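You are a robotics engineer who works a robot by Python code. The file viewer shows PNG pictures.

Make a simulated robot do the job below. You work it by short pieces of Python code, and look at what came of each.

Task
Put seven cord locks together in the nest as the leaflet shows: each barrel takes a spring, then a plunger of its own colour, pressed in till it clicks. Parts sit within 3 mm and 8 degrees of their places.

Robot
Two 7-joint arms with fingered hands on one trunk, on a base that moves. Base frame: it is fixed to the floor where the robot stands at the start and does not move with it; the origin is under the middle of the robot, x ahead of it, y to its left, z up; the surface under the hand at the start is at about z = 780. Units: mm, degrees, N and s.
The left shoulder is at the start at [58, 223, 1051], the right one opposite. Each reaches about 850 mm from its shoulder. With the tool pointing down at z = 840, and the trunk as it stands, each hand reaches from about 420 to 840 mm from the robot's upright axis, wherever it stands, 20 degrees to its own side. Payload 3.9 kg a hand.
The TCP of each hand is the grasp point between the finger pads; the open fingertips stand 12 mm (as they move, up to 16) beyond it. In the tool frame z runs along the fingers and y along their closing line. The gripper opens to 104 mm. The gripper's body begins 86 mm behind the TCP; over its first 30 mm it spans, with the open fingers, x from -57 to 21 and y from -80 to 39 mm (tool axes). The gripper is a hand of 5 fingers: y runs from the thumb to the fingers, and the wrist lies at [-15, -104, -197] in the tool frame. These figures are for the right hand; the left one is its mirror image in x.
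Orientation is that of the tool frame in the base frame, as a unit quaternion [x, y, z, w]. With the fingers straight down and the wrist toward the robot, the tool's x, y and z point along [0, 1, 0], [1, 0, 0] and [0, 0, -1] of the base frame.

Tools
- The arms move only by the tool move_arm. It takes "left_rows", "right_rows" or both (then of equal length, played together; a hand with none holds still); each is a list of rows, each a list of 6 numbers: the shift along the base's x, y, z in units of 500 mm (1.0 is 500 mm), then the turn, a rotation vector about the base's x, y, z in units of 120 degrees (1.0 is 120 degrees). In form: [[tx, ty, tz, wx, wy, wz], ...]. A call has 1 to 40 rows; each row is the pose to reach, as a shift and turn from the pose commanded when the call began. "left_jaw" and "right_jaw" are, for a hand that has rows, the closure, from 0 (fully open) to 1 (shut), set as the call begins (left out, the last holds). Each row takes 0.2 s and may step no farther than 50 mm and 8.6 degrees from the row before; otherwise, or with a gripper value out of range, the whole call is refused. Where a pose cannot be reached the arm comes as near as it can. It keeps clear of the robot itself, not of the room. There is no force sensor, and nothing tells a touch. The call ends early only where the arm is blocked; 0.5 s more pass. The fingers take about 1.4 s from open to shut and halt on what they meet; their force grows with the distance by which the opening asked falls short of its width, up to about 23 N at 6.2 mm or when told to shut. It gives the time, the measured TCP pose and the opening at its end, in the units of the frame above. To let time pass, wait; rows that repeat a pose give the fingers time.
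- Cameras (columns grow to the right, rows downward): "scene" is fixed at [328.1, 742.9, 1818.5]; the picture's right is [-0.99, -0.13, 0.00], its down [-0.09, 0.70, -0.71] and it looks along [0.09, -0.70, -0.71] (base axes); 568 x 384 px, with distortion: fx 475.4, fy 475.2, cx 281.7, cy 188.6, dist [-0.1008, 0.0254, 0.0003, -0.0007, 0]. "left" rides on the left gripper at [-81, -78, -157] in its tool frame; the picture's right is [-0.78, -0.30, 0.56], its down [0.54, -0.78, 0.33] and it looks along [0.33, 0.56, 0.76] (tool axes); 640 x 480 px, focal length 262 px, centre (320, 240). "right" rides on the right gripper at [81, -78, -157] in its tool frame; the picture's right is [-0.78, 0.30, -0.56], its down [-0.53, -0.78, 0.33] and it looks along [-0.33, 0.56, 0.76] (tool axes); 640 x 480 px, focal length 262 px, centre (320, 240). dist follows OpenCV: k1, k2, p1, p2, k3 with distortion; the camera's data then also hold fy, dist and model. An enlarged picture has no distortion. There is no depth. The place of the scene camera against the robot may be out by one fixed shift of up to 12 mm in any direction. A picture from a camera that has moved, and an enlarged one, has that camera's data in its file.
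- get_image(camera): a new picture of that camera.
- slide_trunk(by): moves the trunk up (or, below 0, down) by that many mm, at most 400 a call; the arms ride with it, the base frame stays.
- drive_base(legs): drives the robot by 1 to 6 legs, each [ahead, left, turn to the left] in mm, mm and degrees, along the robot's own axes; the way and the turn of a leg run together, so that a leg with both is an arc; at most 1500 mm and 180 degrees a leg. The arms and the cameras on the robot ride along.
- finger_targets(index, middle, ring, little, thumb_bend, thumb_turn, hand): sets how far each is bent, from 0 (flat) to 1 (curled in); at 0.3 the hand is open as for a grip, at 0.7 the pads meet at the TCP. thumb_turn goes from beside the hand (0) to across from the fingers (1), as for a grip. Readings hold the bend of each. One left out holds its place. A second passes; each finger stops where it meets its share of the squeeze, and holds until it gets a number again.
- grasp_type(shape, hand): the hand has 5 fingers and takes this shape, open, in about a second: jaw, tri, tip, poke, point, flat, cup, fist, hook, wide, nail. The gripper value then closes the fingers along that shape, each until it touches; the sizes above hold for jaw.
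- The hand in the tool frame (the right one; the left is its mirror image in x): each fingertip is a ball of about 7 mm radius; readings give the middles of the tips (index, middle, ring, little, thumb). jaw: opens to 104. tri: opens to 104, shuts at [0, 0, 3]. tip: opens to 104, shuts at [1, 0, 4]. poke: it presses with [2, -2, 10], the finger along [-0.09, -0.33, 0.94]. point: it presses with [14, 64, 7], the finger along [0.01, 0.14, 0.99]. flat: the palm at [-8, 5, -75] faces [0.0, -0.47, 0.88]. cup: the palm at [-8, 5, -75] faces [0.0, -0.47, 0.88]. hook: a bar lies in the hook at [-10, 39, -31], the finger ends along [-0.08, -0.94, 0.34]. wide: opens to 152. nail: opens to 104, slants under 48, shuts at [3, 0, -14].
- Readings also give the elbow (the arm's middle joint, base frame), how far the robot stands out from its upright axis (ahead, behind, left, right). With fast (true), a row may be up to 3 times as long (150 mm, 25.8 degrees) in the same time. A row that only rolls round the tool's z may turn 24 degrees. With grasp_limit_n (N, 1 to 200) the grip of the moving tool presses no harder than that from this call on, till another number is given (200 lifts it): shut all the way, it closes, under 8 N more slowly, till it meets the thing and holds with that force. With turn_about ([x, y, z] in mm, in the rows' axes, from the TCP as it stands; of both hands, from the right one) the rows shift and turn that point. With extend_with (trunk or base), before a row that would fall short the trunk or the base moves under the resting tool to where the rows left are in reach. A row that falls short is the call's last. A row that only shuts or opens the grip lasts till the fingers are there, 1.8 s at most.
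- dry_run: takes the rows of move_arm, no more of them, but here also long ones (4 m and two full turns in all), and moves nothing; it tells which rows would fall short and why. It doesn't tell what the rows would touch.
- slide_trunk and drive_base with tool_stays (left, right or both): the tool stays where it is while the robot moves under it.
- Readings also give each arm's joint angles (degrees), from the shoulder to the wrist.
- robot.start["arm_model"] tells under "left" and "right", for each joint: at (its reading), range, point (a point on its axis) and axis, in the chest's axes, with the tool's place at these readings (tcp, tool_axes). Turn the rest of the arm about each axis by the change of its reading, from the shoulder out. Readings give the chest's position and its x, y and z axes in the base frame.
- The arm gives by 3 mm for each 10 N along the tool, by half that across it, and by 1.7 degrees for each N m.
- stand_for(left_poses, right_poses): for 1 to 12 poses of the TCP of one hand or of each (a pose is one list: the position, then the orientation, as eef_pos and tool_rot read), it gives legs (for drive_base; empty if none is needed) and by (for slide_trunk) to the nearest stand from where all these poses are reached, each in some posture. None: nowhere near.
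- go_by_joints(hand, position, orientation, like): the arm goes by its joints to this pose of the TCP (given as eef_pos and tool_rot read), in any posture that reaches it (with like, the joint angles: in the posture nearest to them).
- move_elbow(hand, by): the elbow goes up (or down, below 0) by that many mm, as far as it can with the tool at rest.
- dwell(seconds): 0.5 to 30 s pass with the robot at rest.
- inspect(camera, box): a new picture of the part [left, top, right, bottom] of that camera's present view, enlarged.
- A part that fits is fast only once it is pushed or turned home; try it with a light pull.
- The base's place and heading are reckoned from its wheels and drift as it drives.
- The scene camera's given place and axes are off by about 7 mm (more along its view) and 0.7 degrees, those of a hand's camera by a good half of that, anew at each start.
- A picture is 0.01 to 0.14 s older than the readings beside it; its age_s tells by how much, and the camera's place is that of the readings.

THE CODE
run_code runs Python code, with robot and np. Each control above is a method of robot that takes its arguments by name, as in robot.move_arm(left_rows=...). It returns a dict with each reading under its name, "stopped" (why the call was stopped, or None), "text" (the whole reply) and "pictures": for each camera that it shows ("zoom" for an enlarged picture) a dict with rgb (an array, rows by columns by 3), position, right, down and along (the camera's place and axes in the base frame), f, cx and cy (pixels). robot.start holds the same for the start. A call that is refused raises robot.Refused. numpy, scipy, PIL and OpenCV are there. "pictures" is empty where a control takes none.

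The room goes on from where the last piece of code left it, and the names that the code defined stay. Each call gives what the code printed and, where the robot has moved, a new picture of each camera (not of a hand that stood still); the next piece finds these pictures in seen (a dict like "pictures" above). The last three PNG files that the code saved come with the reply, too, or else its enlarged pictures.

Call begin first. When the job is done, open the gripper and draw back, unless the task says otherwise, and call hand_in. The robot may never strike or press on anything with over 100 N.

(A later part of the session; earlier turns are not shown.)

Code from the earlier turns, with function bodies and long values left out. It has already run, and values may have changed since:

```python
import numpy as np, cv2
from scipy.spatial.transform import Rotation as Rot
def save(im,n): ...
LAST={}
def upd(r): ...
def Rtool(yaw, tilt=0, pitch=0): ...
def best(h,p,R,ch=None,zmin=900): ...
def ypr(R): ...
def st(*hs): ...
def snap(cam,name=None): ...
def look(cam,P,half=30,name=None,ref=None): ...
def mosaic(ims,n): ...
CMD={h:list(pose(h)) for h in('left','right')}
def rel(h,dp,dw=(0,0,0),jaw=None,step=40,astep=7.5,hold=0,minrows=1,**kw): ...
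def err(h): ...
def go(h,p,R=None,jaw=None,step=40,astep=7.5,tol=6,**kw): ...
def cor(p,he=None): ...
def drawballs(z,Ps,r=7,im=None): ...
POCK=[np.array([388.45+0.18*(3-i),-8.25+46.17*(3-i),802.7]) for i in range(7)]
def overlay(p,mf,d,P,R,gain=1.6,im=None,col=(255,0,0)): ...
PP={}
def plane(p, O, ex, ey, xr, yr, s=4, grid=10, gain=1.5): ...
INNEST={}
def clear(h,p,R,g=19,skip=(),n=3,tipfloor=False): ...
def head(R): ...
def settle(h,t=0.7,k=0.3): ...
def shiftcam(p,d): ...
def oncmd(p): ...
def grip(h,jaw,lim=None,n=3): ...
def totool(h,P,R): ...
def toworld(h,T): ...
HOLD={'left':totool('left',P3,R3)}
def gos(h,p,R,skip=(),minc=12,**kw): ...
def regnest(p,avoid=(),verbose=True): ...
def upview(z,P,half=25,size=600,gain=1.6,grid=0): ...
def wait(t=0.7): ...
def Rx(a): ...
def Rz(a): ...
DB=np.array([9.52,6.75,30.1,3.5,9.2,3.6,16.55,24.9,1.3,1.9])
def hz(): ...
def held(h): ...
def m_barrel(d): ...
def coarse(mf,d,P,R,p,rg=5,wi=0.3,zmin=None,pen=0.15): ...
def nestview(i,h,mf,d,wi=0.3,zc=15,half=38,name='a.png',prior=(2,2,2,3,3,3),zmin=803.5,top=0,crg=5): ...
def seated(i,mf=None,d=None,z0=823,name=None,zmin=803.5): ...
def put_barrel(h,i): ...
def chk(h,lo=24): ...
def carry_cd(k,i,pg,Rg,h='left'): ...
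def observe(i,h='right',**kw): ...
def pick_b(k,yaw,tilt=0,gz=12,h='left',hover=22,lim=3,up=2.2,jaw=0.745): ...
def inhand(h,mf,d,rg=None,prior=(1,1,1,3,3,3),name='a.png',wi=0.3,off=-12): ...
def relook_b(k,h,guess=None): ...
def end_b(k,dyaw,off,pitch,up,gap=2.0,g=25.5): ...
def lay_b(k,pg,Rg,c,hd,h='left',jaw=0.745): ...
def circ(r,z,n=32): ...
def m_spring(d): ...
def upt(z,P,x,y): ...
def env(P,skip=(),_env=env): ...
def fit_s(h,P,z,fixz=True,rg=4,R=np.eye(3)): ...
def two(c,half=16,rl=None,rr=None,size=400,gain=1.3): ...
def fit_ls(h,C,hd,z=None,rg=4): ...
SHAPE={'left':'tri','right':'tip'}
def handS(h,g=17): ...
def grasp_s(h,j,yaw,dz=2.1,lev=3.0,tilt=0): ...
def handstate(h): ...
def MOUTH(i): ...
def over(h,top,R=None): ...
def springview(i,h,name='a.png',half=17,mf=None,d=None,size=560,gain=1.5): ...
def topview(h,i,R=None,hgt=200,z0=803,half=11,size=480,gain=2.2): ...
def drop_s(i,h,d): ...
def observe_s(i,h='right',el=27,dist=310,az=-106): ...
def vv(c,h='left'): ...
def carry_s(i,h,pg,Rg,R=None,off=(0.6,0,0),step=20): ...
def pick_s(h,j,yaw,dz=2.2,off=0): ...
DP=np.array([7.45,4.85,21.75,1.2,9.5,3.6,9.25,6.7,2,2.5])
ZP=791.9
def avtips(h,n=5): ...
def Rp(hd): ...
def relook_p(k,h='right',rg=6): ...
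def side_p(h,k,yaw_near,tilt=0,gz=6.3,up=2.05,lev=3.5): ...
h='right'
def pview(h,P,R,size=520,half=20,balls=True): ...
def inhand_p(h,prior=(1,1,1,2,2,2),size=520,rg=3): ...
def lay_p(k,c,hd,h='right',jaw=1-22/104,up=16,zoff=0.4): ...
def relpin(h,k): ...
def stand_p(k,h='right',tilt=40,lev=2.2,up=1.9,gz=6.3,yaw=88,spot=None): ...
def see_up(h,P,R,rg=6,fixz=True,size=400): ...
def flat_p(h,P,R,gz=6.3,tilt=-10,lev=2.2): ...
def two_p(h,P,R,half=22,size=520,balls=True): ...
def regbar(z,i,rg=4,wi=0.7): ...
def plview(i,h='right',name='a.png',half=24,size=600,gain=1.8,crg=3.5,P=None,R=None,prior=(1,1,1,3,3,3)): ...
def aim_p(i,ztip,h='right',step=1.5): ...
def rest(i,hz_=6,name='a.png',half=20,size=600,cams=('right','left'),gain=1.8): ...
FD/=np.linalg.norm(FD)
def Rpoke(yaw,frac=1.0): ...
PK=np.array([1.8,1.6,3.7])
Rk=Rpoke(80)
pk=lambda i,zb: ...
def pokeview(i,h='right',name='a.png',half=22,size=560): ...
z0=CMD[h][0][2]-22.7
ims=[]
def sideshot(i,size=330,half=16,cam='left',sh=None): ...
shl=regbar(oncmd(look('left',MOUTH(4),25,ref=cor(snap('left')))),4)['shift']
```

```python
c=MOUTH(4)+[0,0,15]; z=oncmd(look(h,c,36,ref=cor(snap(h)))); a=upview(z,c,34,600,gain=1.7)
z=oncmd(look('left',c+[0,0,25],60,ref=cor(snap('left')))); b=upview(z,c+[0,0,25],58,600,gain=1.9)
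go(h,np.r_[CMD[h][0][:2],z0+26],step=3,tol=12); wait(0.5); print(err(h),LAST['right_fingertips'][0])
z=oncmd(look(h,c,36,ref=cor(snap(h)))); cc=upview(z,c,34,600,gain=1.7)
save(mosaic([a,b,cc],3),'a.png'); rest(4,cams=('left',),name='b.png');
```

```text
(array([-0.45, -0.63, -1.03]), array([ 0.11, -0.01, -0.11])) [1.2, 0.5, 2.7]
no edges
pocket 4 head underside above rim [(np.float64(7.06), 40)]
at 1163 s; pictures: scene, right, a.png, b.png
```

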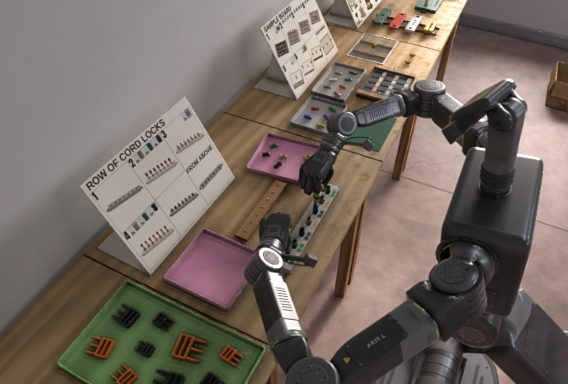

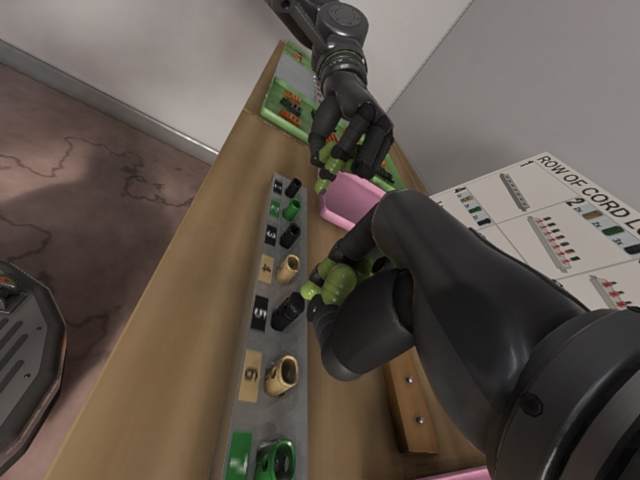

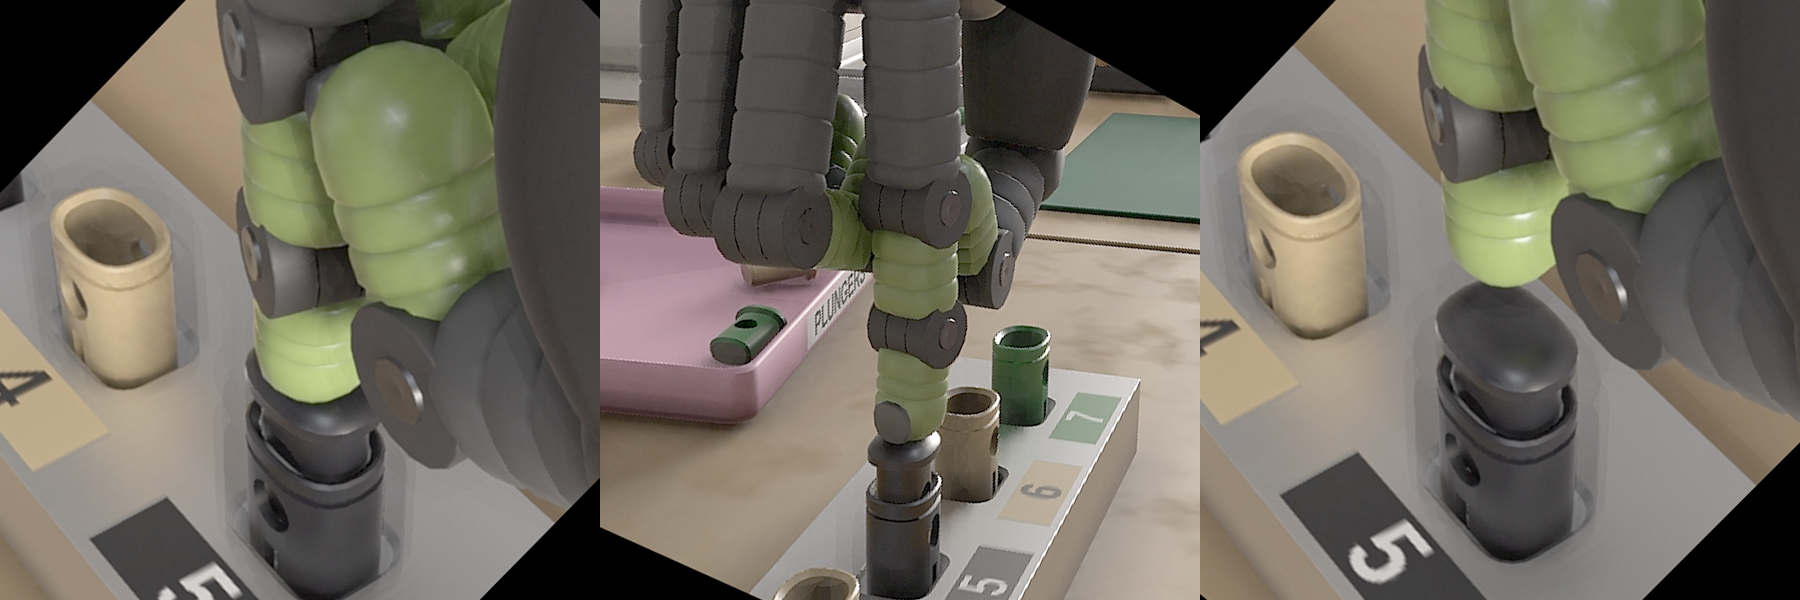

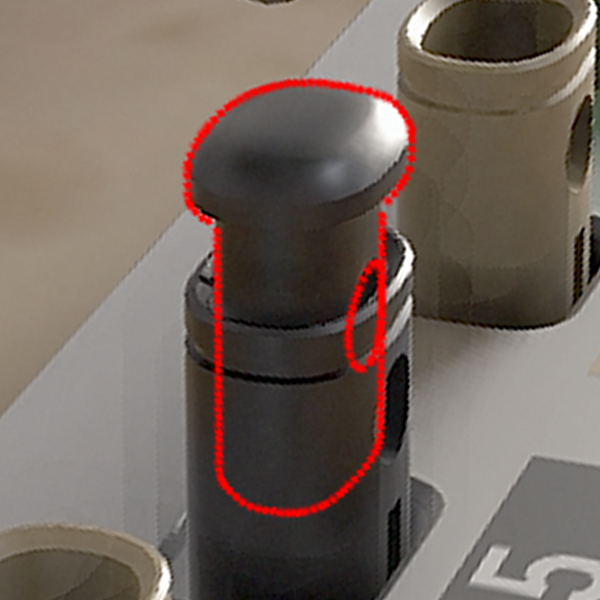

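```python
rel('right',[0,-20,30],step=20)
LOBS=(CMD['left'][0].copy(),CMD['left'][1].copy())
gos('left',[440,130,900],Rtool(-50,0,-10)); gos('left',[570,170,880],Rtool(-10,0,-25)); settle('left',0.5)
ref=cor(snap('left')); n=np.array([-0.873,0.033,0.487]); O=np.array([683,120,782.]); ex=np.cross(n,[0,0,1.]); ex/=np.linalg.norm(ex); ex=ex if ex[1]<0 else -ex; ey=np.cross(n,ex); ey=ey if ey[2]<0 else -ey
save(plane(ref,O,ex,ey,(-220,220),(-300,10),s=2.5,grid=0,gain=1),'a.png')
c=O-ey*60; z=oncmd(look('left',c,60,ref=ref)); save(plane(z,O,ex,ey,(-70,70),(-115,-5),s=10,grid=0,gain=1.2),'b.png')
```

```text
at 1167 s; pictures: scene, right, left, a.png, b.png
```

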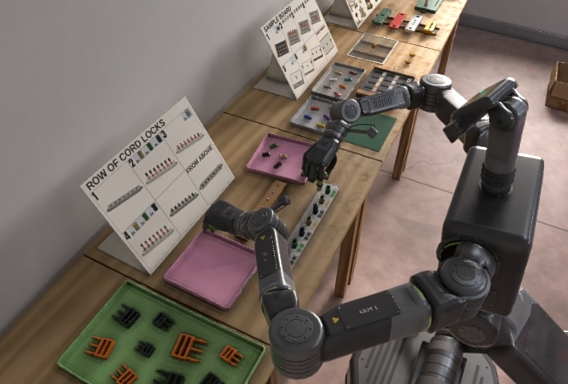

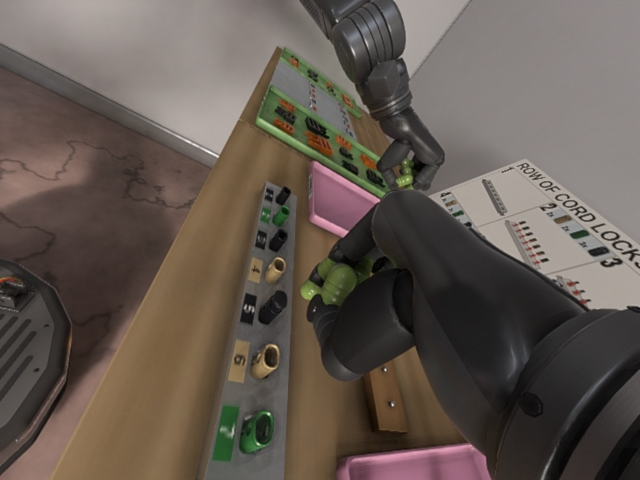

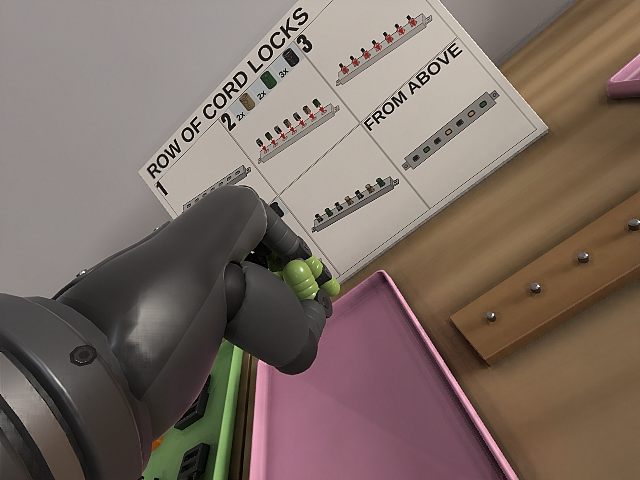

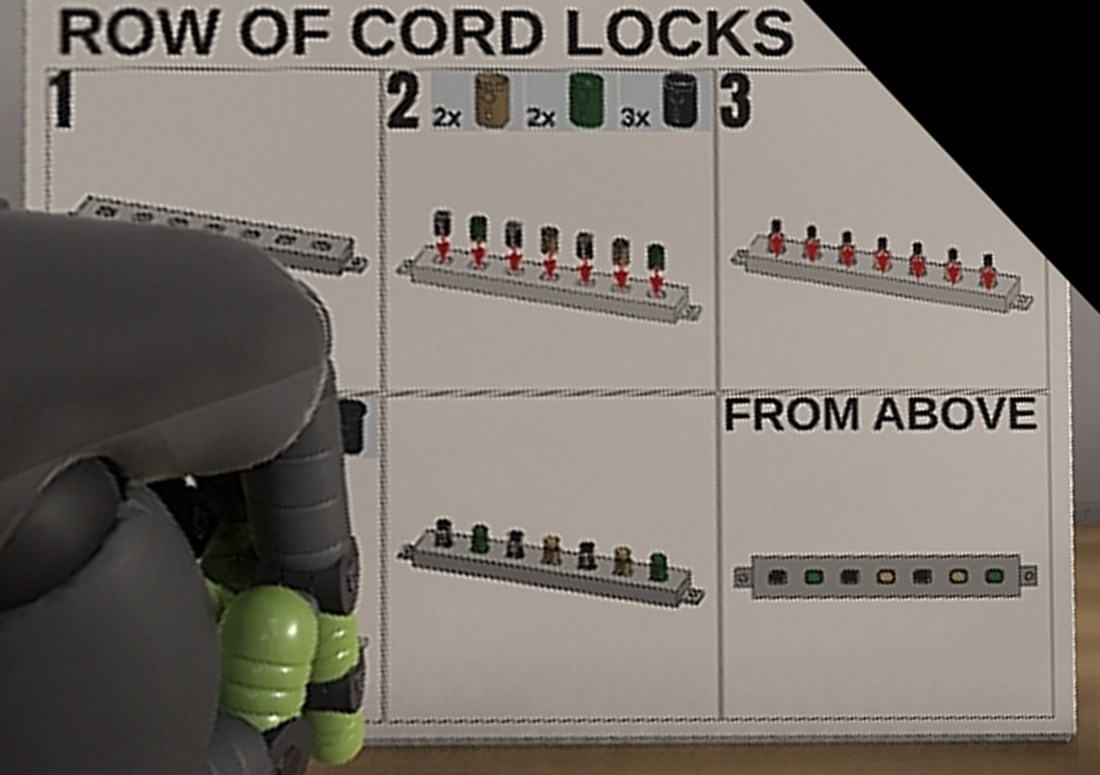

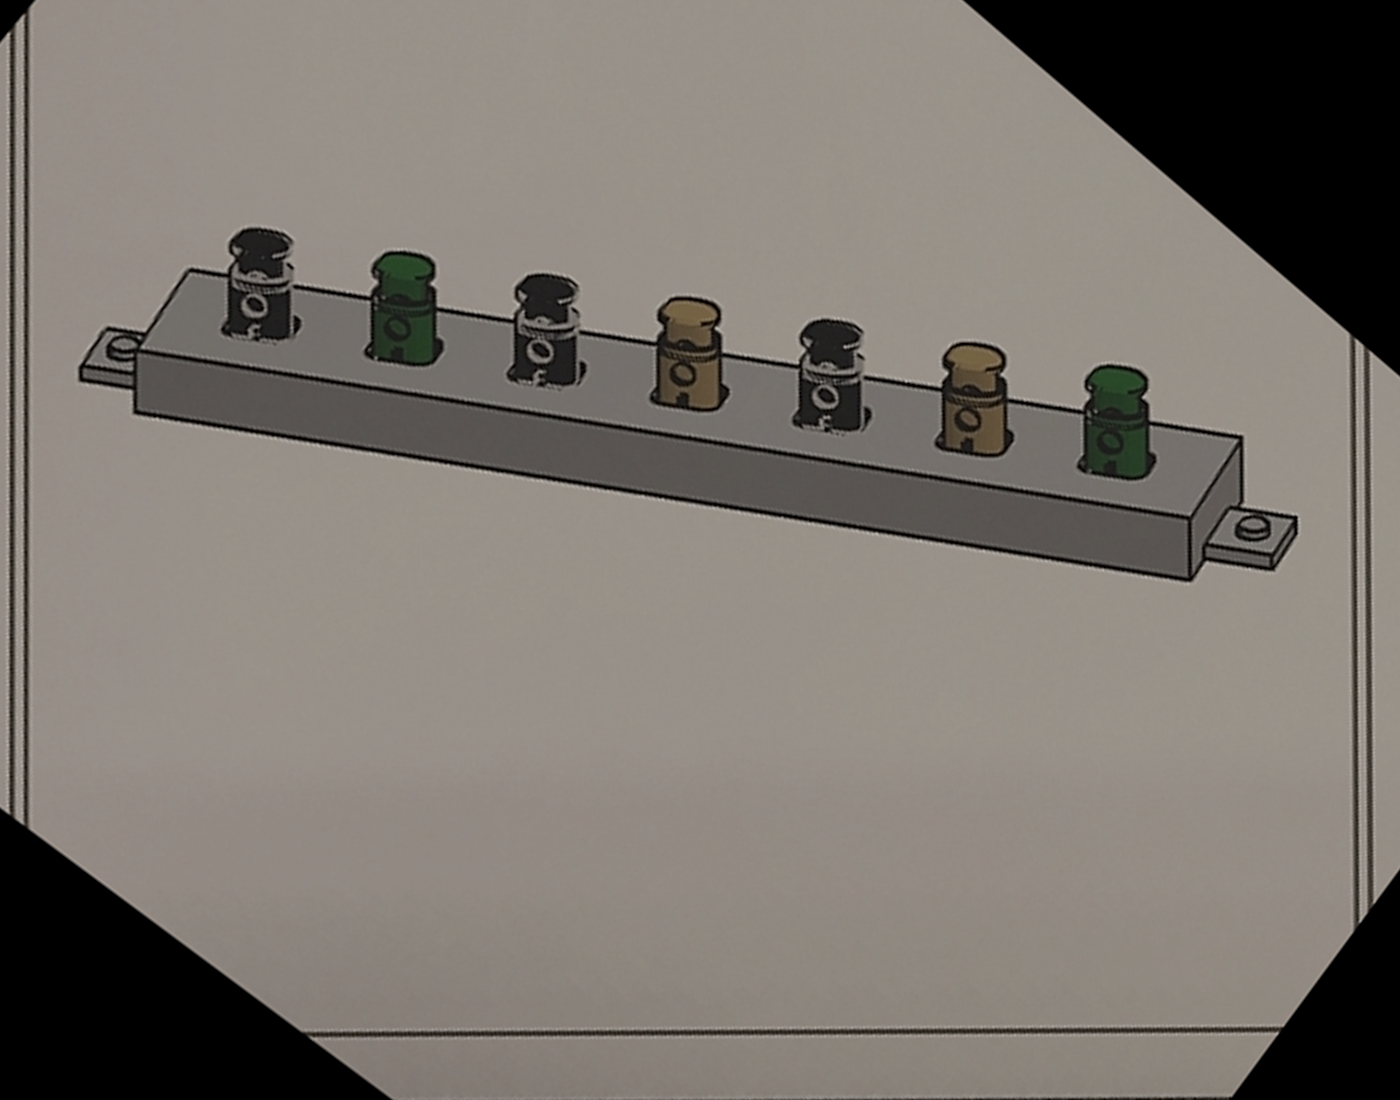

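```python
c=O+ex*27-ey*75; z=oncmd(look('left',c,22,ref=ref)); LZ=z
a=plane(z,O,ex,ey,(8,48),(-87,-62),s=40,grid=0,gain=1.5); save(a,'a.png')
c=O-ex*8-ey*80; z2=oncmd(look('left',c,22,ref=ref)); b=plane(z2,O,ex,ey,(-36,4),(-92,-67),s=40,grid=0,gain=1.5); save(b,'b.png')
```

```text
at 1167 s; pictures: a.png, b.png
```

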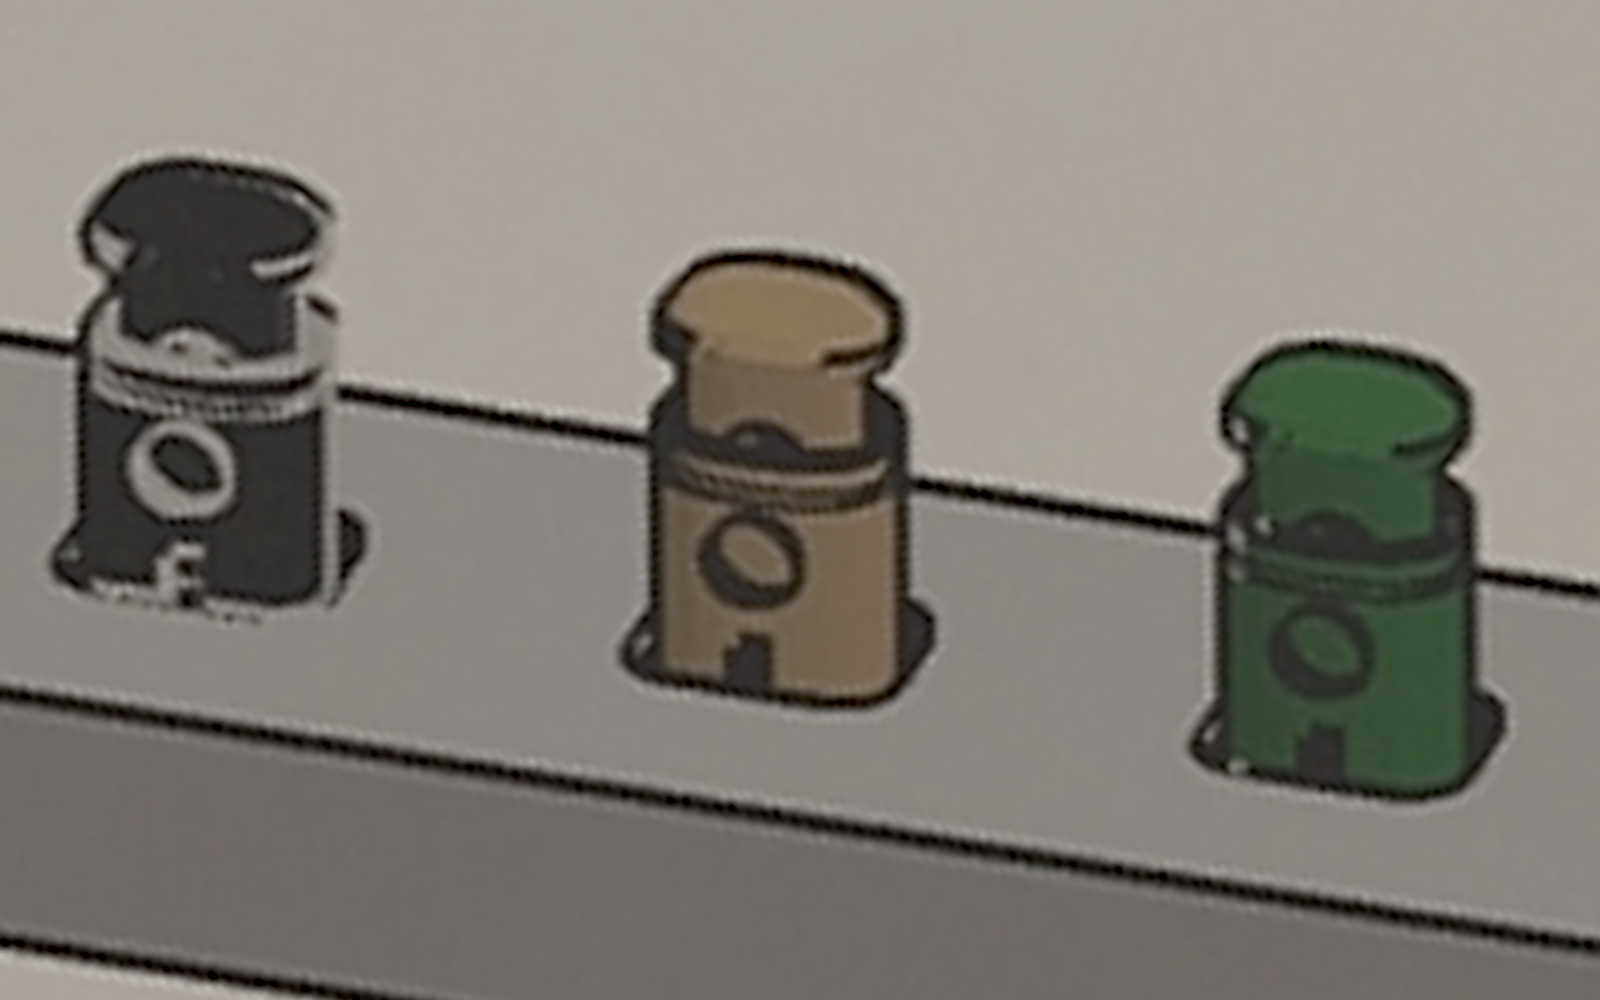

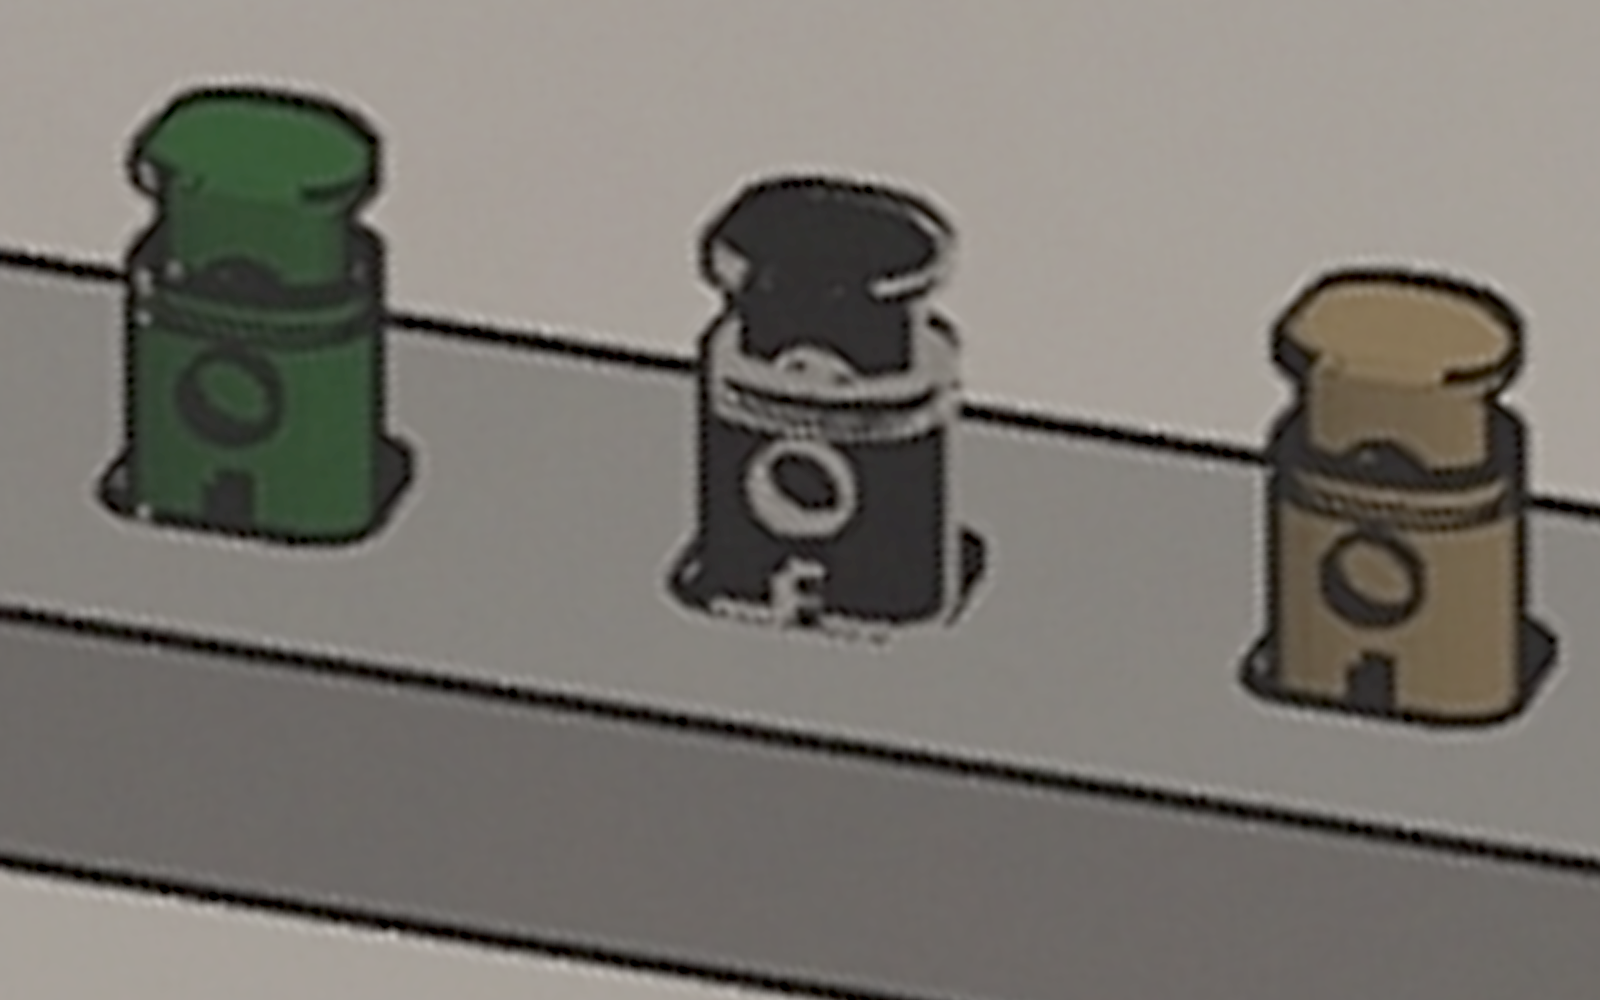

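```python
gos('left',[440,130,900],Rtool(-50,0,-10)); gos('left',*LOBS,minc=8); settle('left',0.5)
gos(h,[440,-70,890],Rtool(50,0,-10))
upd(robot.grasp_type(shape='tip',hand='right')); SHAPE['right']='tip'; grip(h,1-24/104,3)
Ph=MOUTH(4)+[0,0,6.5]; pg,Rg=flat_p(h,Ph,Rz(90.2),gz=0.3)
gos(h,pg+[0,0,28],Rg,minc=5); settle(h)
zr=regnest(oncmd(look(h,POCK[4]+[-6,0,8],50,ref=cor(snap(h)))),[(4,835)]); sh=zr['shift']; pg=pg-sh
go(h,pg+[0,0,10],Rg,step=6); go(h,pg,Rg,step=3); wait(0.5)
shl=regbar(oncmd(look('left',MOUTH(4),25,ref=cor(snap('left')))),4)['shift']
def lshot(i,size=500,half=24,dz=-2,grid=2):
    c=MOUTH(i)+[0,0,dz]; z=shiftcam(oncmd(look('left',c,half+3,ref=cor(snap('left')))),shl); return upview(z,c,half,size,gain=1.9,grid=grid)
def rshot(i,size=500,half=24,dz=0):
    c=MOUTH(i)+[0,0,dz]; z=oncmd(look('right',c,half+3,ref=cor(snap('right')))); return upview(z,c,half,size,gain=1.7)
save(mosaic([rshot(4),lshot(4)],2),'a.png')
```

```text
width 24.3 [  0.7  17.3   4.1  -0.5 -19.3   3.5] [-0.7   1.09 -0.7 ] [ 0.06  0.14 -0.05]
reg right [-0.65 -0.14  0.23] n 222 inl 0.94
at 1182 s; pictures: scene, right, left, a.png
```

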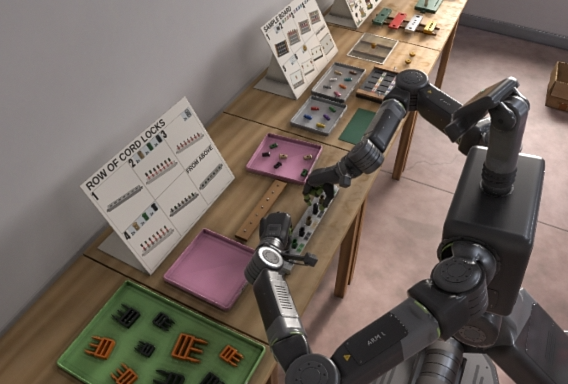

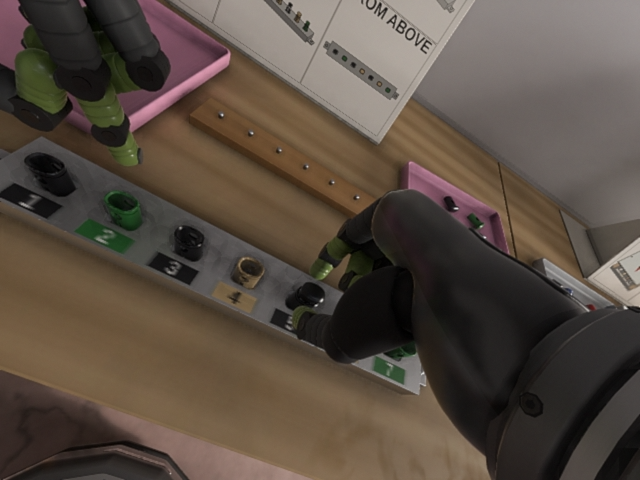

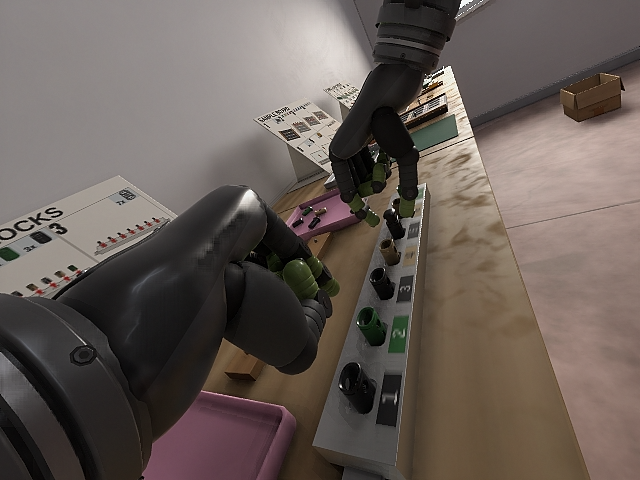

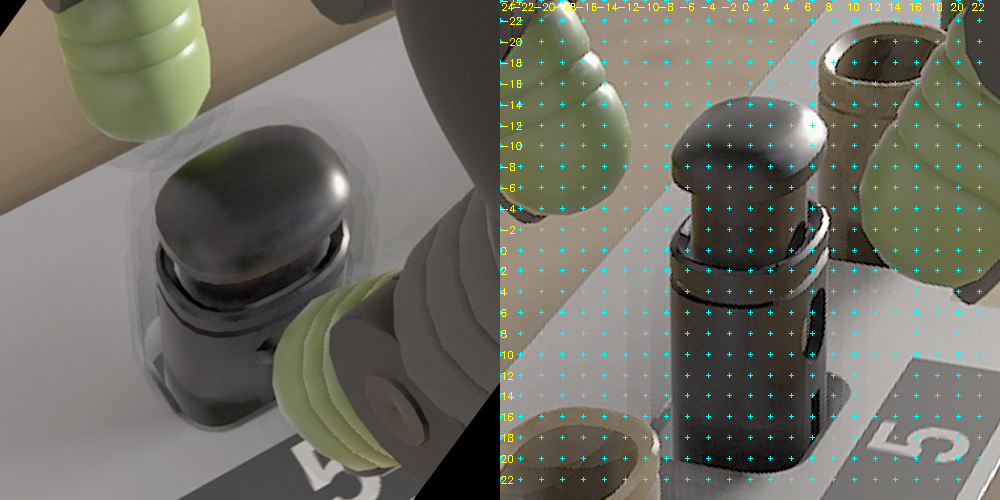

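```python
rel(h,[-0.3,0,0]); pg=CMD[h][0].copy()
grip(h,1.0,2); wait(0.5); a=lshot(4)
go(h,pg+[0,0,4],Rg,step=1); wait(1.0); b=lshot(4); print(held(h))
save(mosaic([a,b,rshot(4)],3),'a.png')
```

```text
width 11.3 [  1.6  12.    3.9  -0.5 -12.8   2.8] [-0.26 -0.3   0.04] [-0.1   0.06  0.32]
24.8
at 1186 s; pictures: scene, right, a.png
```

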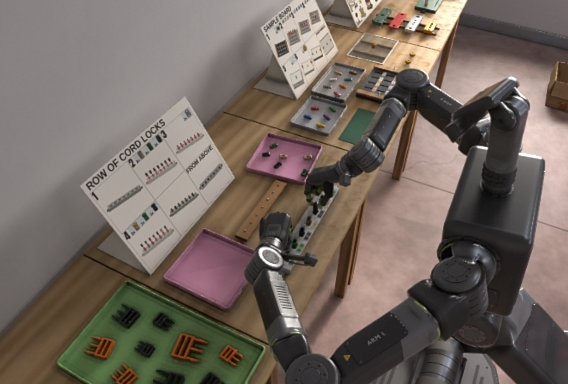

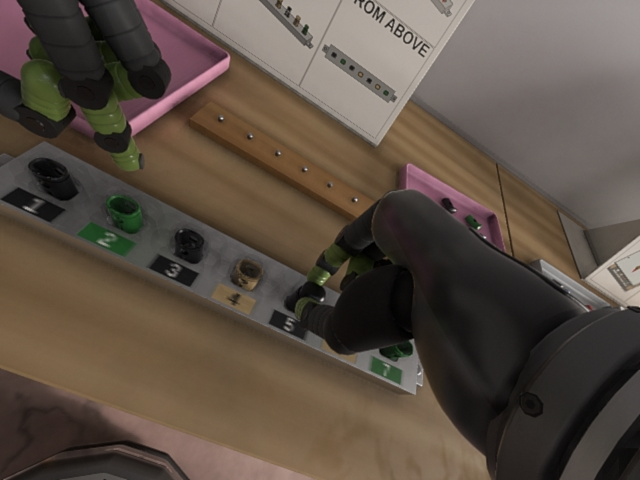

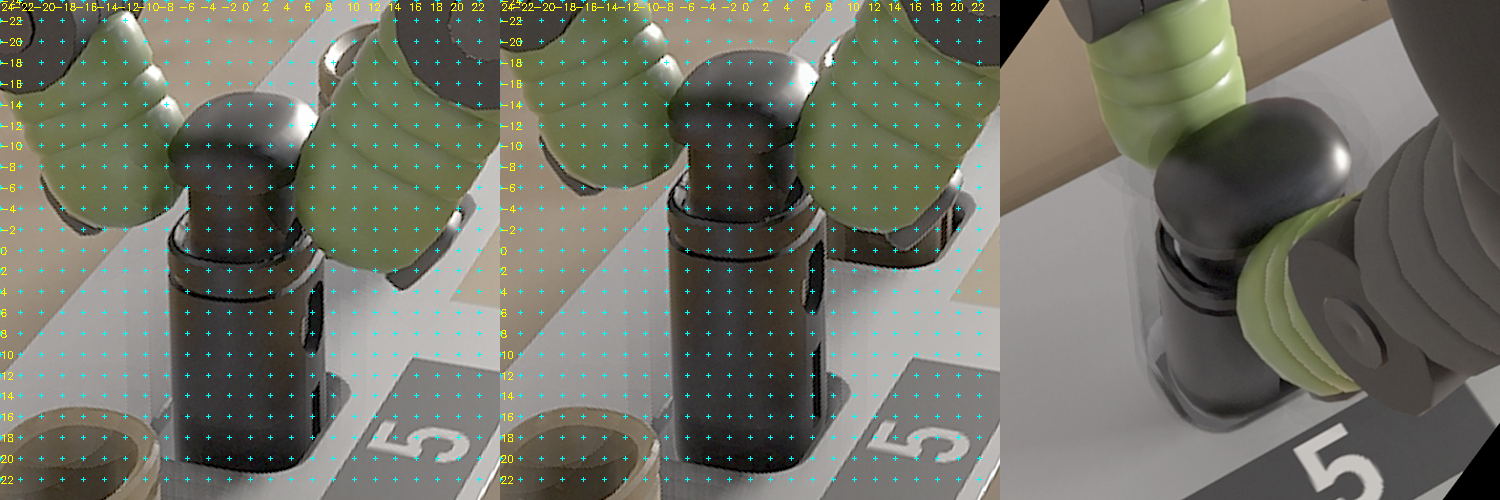

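```python
go(h,pg+[0,0,-0.3],Rg,step=1); wait(0.5); grip(h,1-24/104); a=lshot(4); go(h,pg+[0,0,30],Rg,step=8); wait(0.5); b=lshot(4)
save(mosaic([a,b,rshot(4)],3),'a.png'); DONE={4}
for k in PP:
    P,R=PP[k]; out=[]
    for yn in (0,60,120,-60):
        pg_,Rg_=side_p(h,k,yn,0,8,1.6,2.2); out.append((round(ypr(Rg_)[0]),round(float(best(h,pg_,Rg_)[0])),clear(h,pg_,Rg_,19,[k],1)[0]))
    print(k,P.round(),round(head(R)),sorted(set(out)))
```

```text
width 22.1 [  0.1  18.9   3.6  -0.4 -19.3   2.2] [-1.78 -0.2  -0.36] [-0.1   0.05  0.48]
ka [ 636. -232.  792.] -153 [(-63, 30, (12.1, 'idx', 'ga')), (117, 0, (11.4, 'tips', 'ga'))]
ga [ 634. -286.  792.] -126 [(-36, 47, (11.8, 'idx', 'ptray')), (144, 0, (15.9, 'idx', 'ta'))]
kb [ 581. -206.  792.] -108 [(-18, 47, (21.8, 'idx', 'ka')), (162, 0, (20.8, 'tips', 'ta'))]
ta [ 595. -241.  792.] 24 [(-66, 30, (5.8, 'thumb', 'kb')), (114, 0, (6.1, 'idx', 'kb'))]
tb [ 506. -284.  792.] -137 [(-47, 33, (5.8, 'thumb', 'ptray')), (133, 0, (4.0, 'idx', 'ptray'))]
gb [ 491. -213.  792.] -93 [(-3, 38, (-6.0, 'tips', 'ptray')), (177, 0, (-6.1, 'tips', 'ptray'))]
at 1192 s; pictures: scene, right, a.png
```

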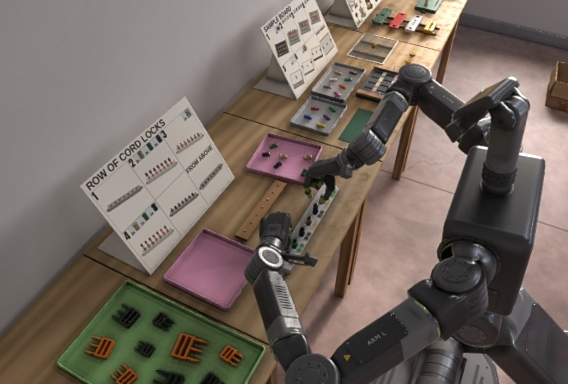

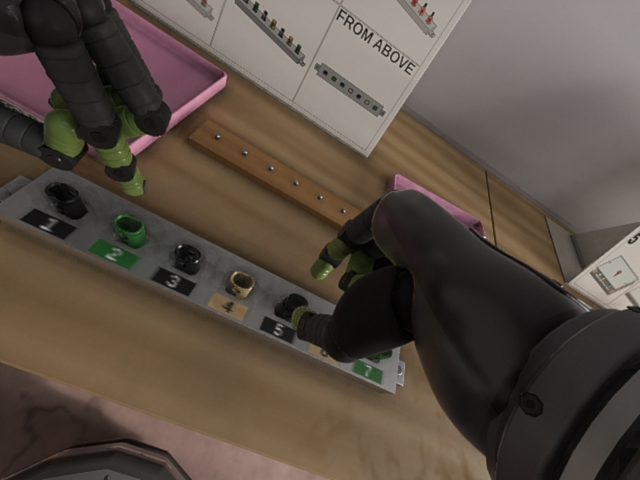

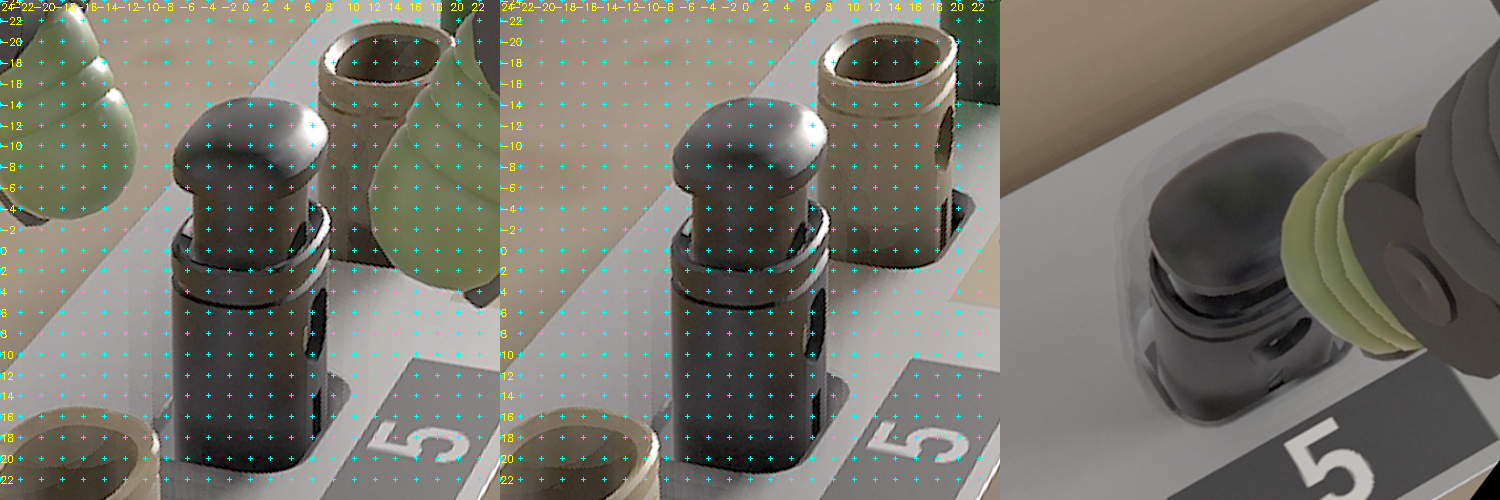

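```python
def end_p(h,k,lev=0.5,zc=None):
    P,R=PP[k]; Rt=Rtool((head(R)+360)%360-180,0)@Rx(-lev); c=P-R[:,2]*(DP[2]-4.5)/2
    return np.r_[c[:2],(ZP-6.7+7.6) if zc is None else zc]-Rt@np.array([-0.2,-0.1,2.8]),Rt
for k in PP:
    pg_,Rg_=end_p(h,k); print(k,round(ypr(Rg_)[0]),round(float(best(h,pg_,Rg_)[0])),clear(h,pg_,Rg_,25,[k],2))
k='kb'; pg,Rg=end_p(h,k)
gos(h,[480,-130,870],Rtool(30,0)); gos(h,pg+[0,0,40],Rg,jaw=1-35/104); go(h,pg+[0,0,22],Rg,step=10); settle(h)
im,q=relook_p(k); save(im,'a.png')
```

```text
ka 27 47 [(-3.6, 'idx', 'ptray'), (0.3, 'tips', 'ptray')]
ga 54 0 [(11.7, 'idx', 'ptray'), (13.1, 'idx', 'ka')]
kb 72 41 [(8.1, 'tips', 'ta'), (8.3, 'thumb', 'ta')]
ta -156 0 [(9.1, 'thumb', 'ka'), (9.5, 'tips', 'ka')]
tb 43 60 [(-3.0, 'thumb', 'ptray'), (-2.2, 'tips', 'ptray')]
gb 87 49 [(1.5, 'thumb', 'ptray'), (1.5, 'tips', 'ptray')]
kb [ 580.14 -205.28  791.9 ] -107.8 moved [-0.4   0.41 -0.  ] low False inl 0.70 n 135
at 1196 s; pictures: scene, right, a.png
```

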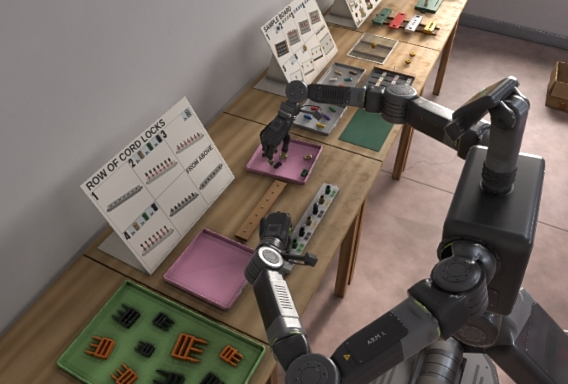

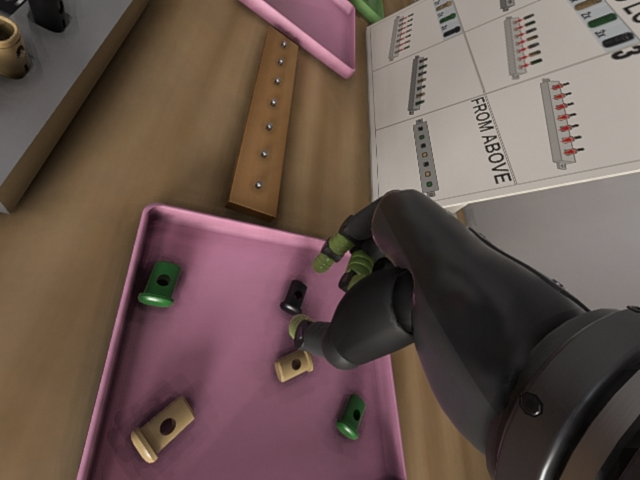

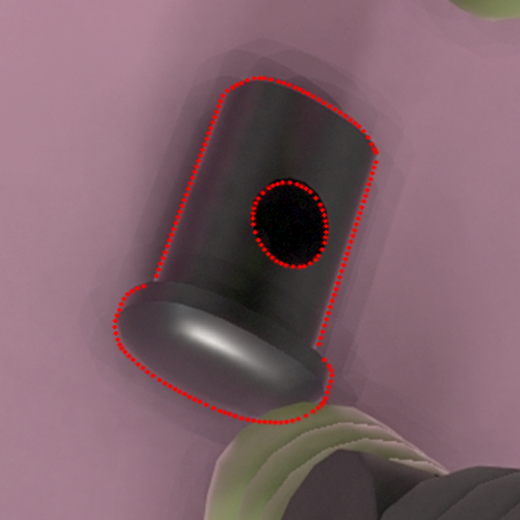

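```python
ZP=791.4
def relay_p(k,c,hd,pose_f,jaw,h='right',lift=6,lo=30):
    im0,q=relook_p(k,h)
    if q<0.5: save(im0,'a.png'); raise RuntimeError('doubtful')
    pg,Rg=pose_f(); print(clear(h,pg,Rg,104*(1-jaw)/2+7.6,[k],2))
    P0,R0=PP[k]; Q=Rz((hd-head(R0)+180)%360-180); P1=np.r_[c,ZP]; p1=P1+Q@(pg-P0); R1=Q@Rg
    print('end',round(best(h,p1,R1)[0]),clear(h,p1,R1,104*(1-jaw)/2+7.6,[k],2))
    go(h,pg+[0,0,7],Rg,step=8); go(h,pg,Rg,step=3); wait(0.5); a=pview(h,P0,R0,400,24)
    grip(h,1.0,3); HOLD[h]=totool(h,P0,R0); go(h,pg+[0,0,lift],Rg,step=2); b=pview(h,*toworld(h,HOLD[h]),400,24); print('held',held(h))
    if held(h)<lo: save(mosaic([a,b],2),'a.png'); raise RuntimeError('not held')
    gos(h,p1+[0,0,lift],R1,skip=[k],minc=2,step=12,astep=7); print('held',held(h)); PP[k]=(P1,Q@R0)
    go(h,p1+[0,0,0.8],R1,step=3); wait(0.5); grip(h,jaw); go(h,p1+[0,0,22],R1,step=10); settle(h)
    im,q=relook_p(k,h); return [cv2.resize(im0,(400,400)),a,b,cv2.resize(im,(400,400))]
ims=relay_p('kb',[538,-220],177,lambda:end_p(h,'kb'),1-35/104); save(mosaic(ims,4),'a.png')
```

```text
kb [ 580.35 -205.11  791.4 ] -108.0 moved [ 0.2   0.17 -0.  ] low False inl 0.67 n 138
[(8.7, 'thumb', 'ta'), (8.7, 'tips', 'ta')]
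end 53 [(9.8, 'idx', 'ta'), (11.4, 'tips', 'ta')]
width 21.8 [ -0.2  16.5   4.3   0.7 -19.1   3. ] [-0.64  1.77  1.2 ] [0.1  0.16 0.35]
held 37.3
held 36.5
width 38.0 [ -0.5  23.8   2.8   1.1 -26.9   3.6] [0.1  0.35 0.4 ] [ 0.12 -0.14  0.07]
kb [ 537.16 -220.98  791.4 ] 176.1 moved [-0.84 -0.98 -0.  ] low False inl 0.79 n 141
at 1208 s; pictures: scene, right, a.png
```

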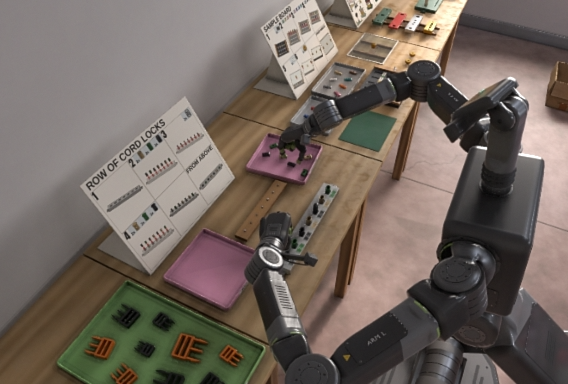

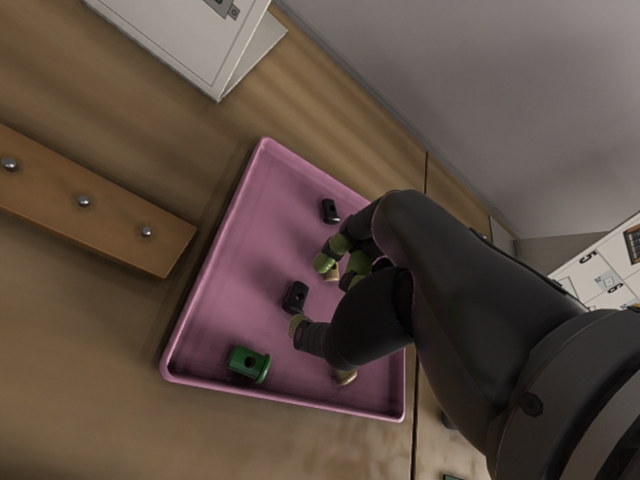

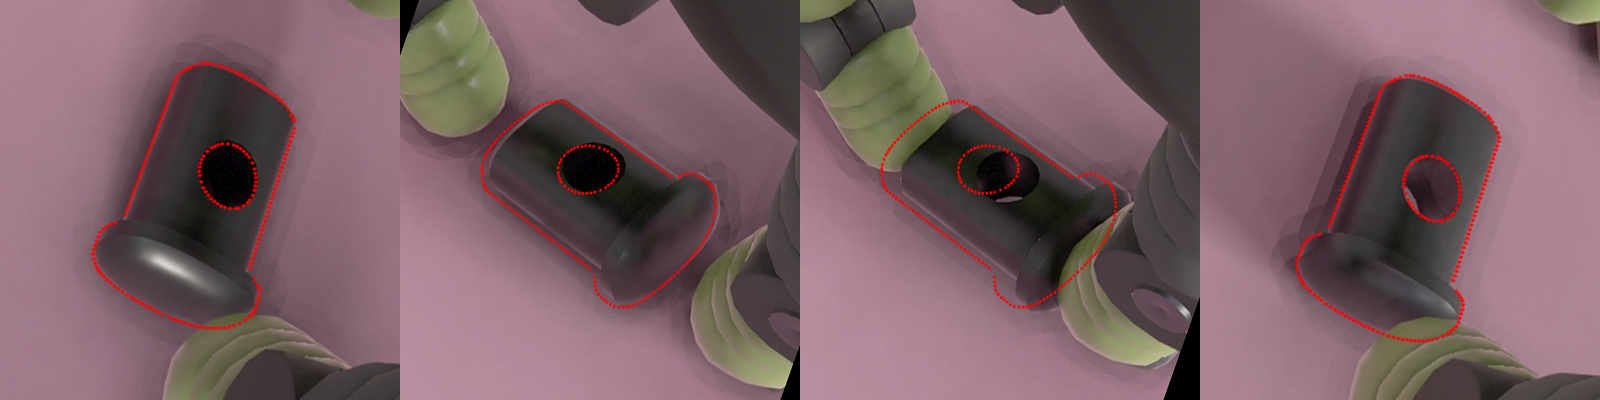

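```python
observe_s(2,'left',az=-110,el=26)
gos(h,[540,-221,835],Rtool(45,15),skip=['kb'])
ims=stand_p('kb'); save(mosaic(ims,4),'a.png'); st()
```

```text
obs [404. 178. 857.] 43.2
kb [ 537.43 -220.92  791.46] 176.6 moved [0.28 0.06 0.06] low True inl 0.92 n 131
[(13.9, 'thumb', 'tb'), (21.8, 'tips', 'ta')]
51.4 [(17.6, 'tips', 'ptray')] 26.8 [(32.1, 'curl', 'ptray')] 15.3 [(14.8, 'curl', 'ptray')] [(10.8, 'curl', 'ptray')]
cmd z 795.21 pin in part [-0.93  2.47 -5.92] inl 0.90 [ 0.05  0.01 -0.01]
width 10.3 [  1.3  11.8   4.4  -0.8 -14.    3.3] [ 0.02 -0.21 -0.21] [0.18 0.12 0.22]
held 25.8
inhand [ 6.03 -0.69  1.26] d [-0.03 -0.5   0.27] rot [ 0.49  0.6  -0.76] pin in part [-0.47  2.93 -5.87] inl 0.91 n 87 held 25.8
held 25.8
width 29.0 [ -0.1  22.2   3.5  -0.9 -23.6   2.8] [ 0.23 -0.84  0.63] [0.05 0.03 0.02]
left [402.98 178.35 857.1 ] ypr [-71.02  10.14 -33.28] w 0.0 q [72.9, 68.4, -74.5, 101.1, 147.8, -42.6, -68.1] stop None
right [ 411.54 -249.96  835.7 ] ypr [ 87.99 -44.94  -0.46] w 29.0 q [94.0, 31.7, -101.8, 40.6, 145.3, -108.4, -61.8] stop None
at 1230 s; pictures: scene, right, left, a.png
```

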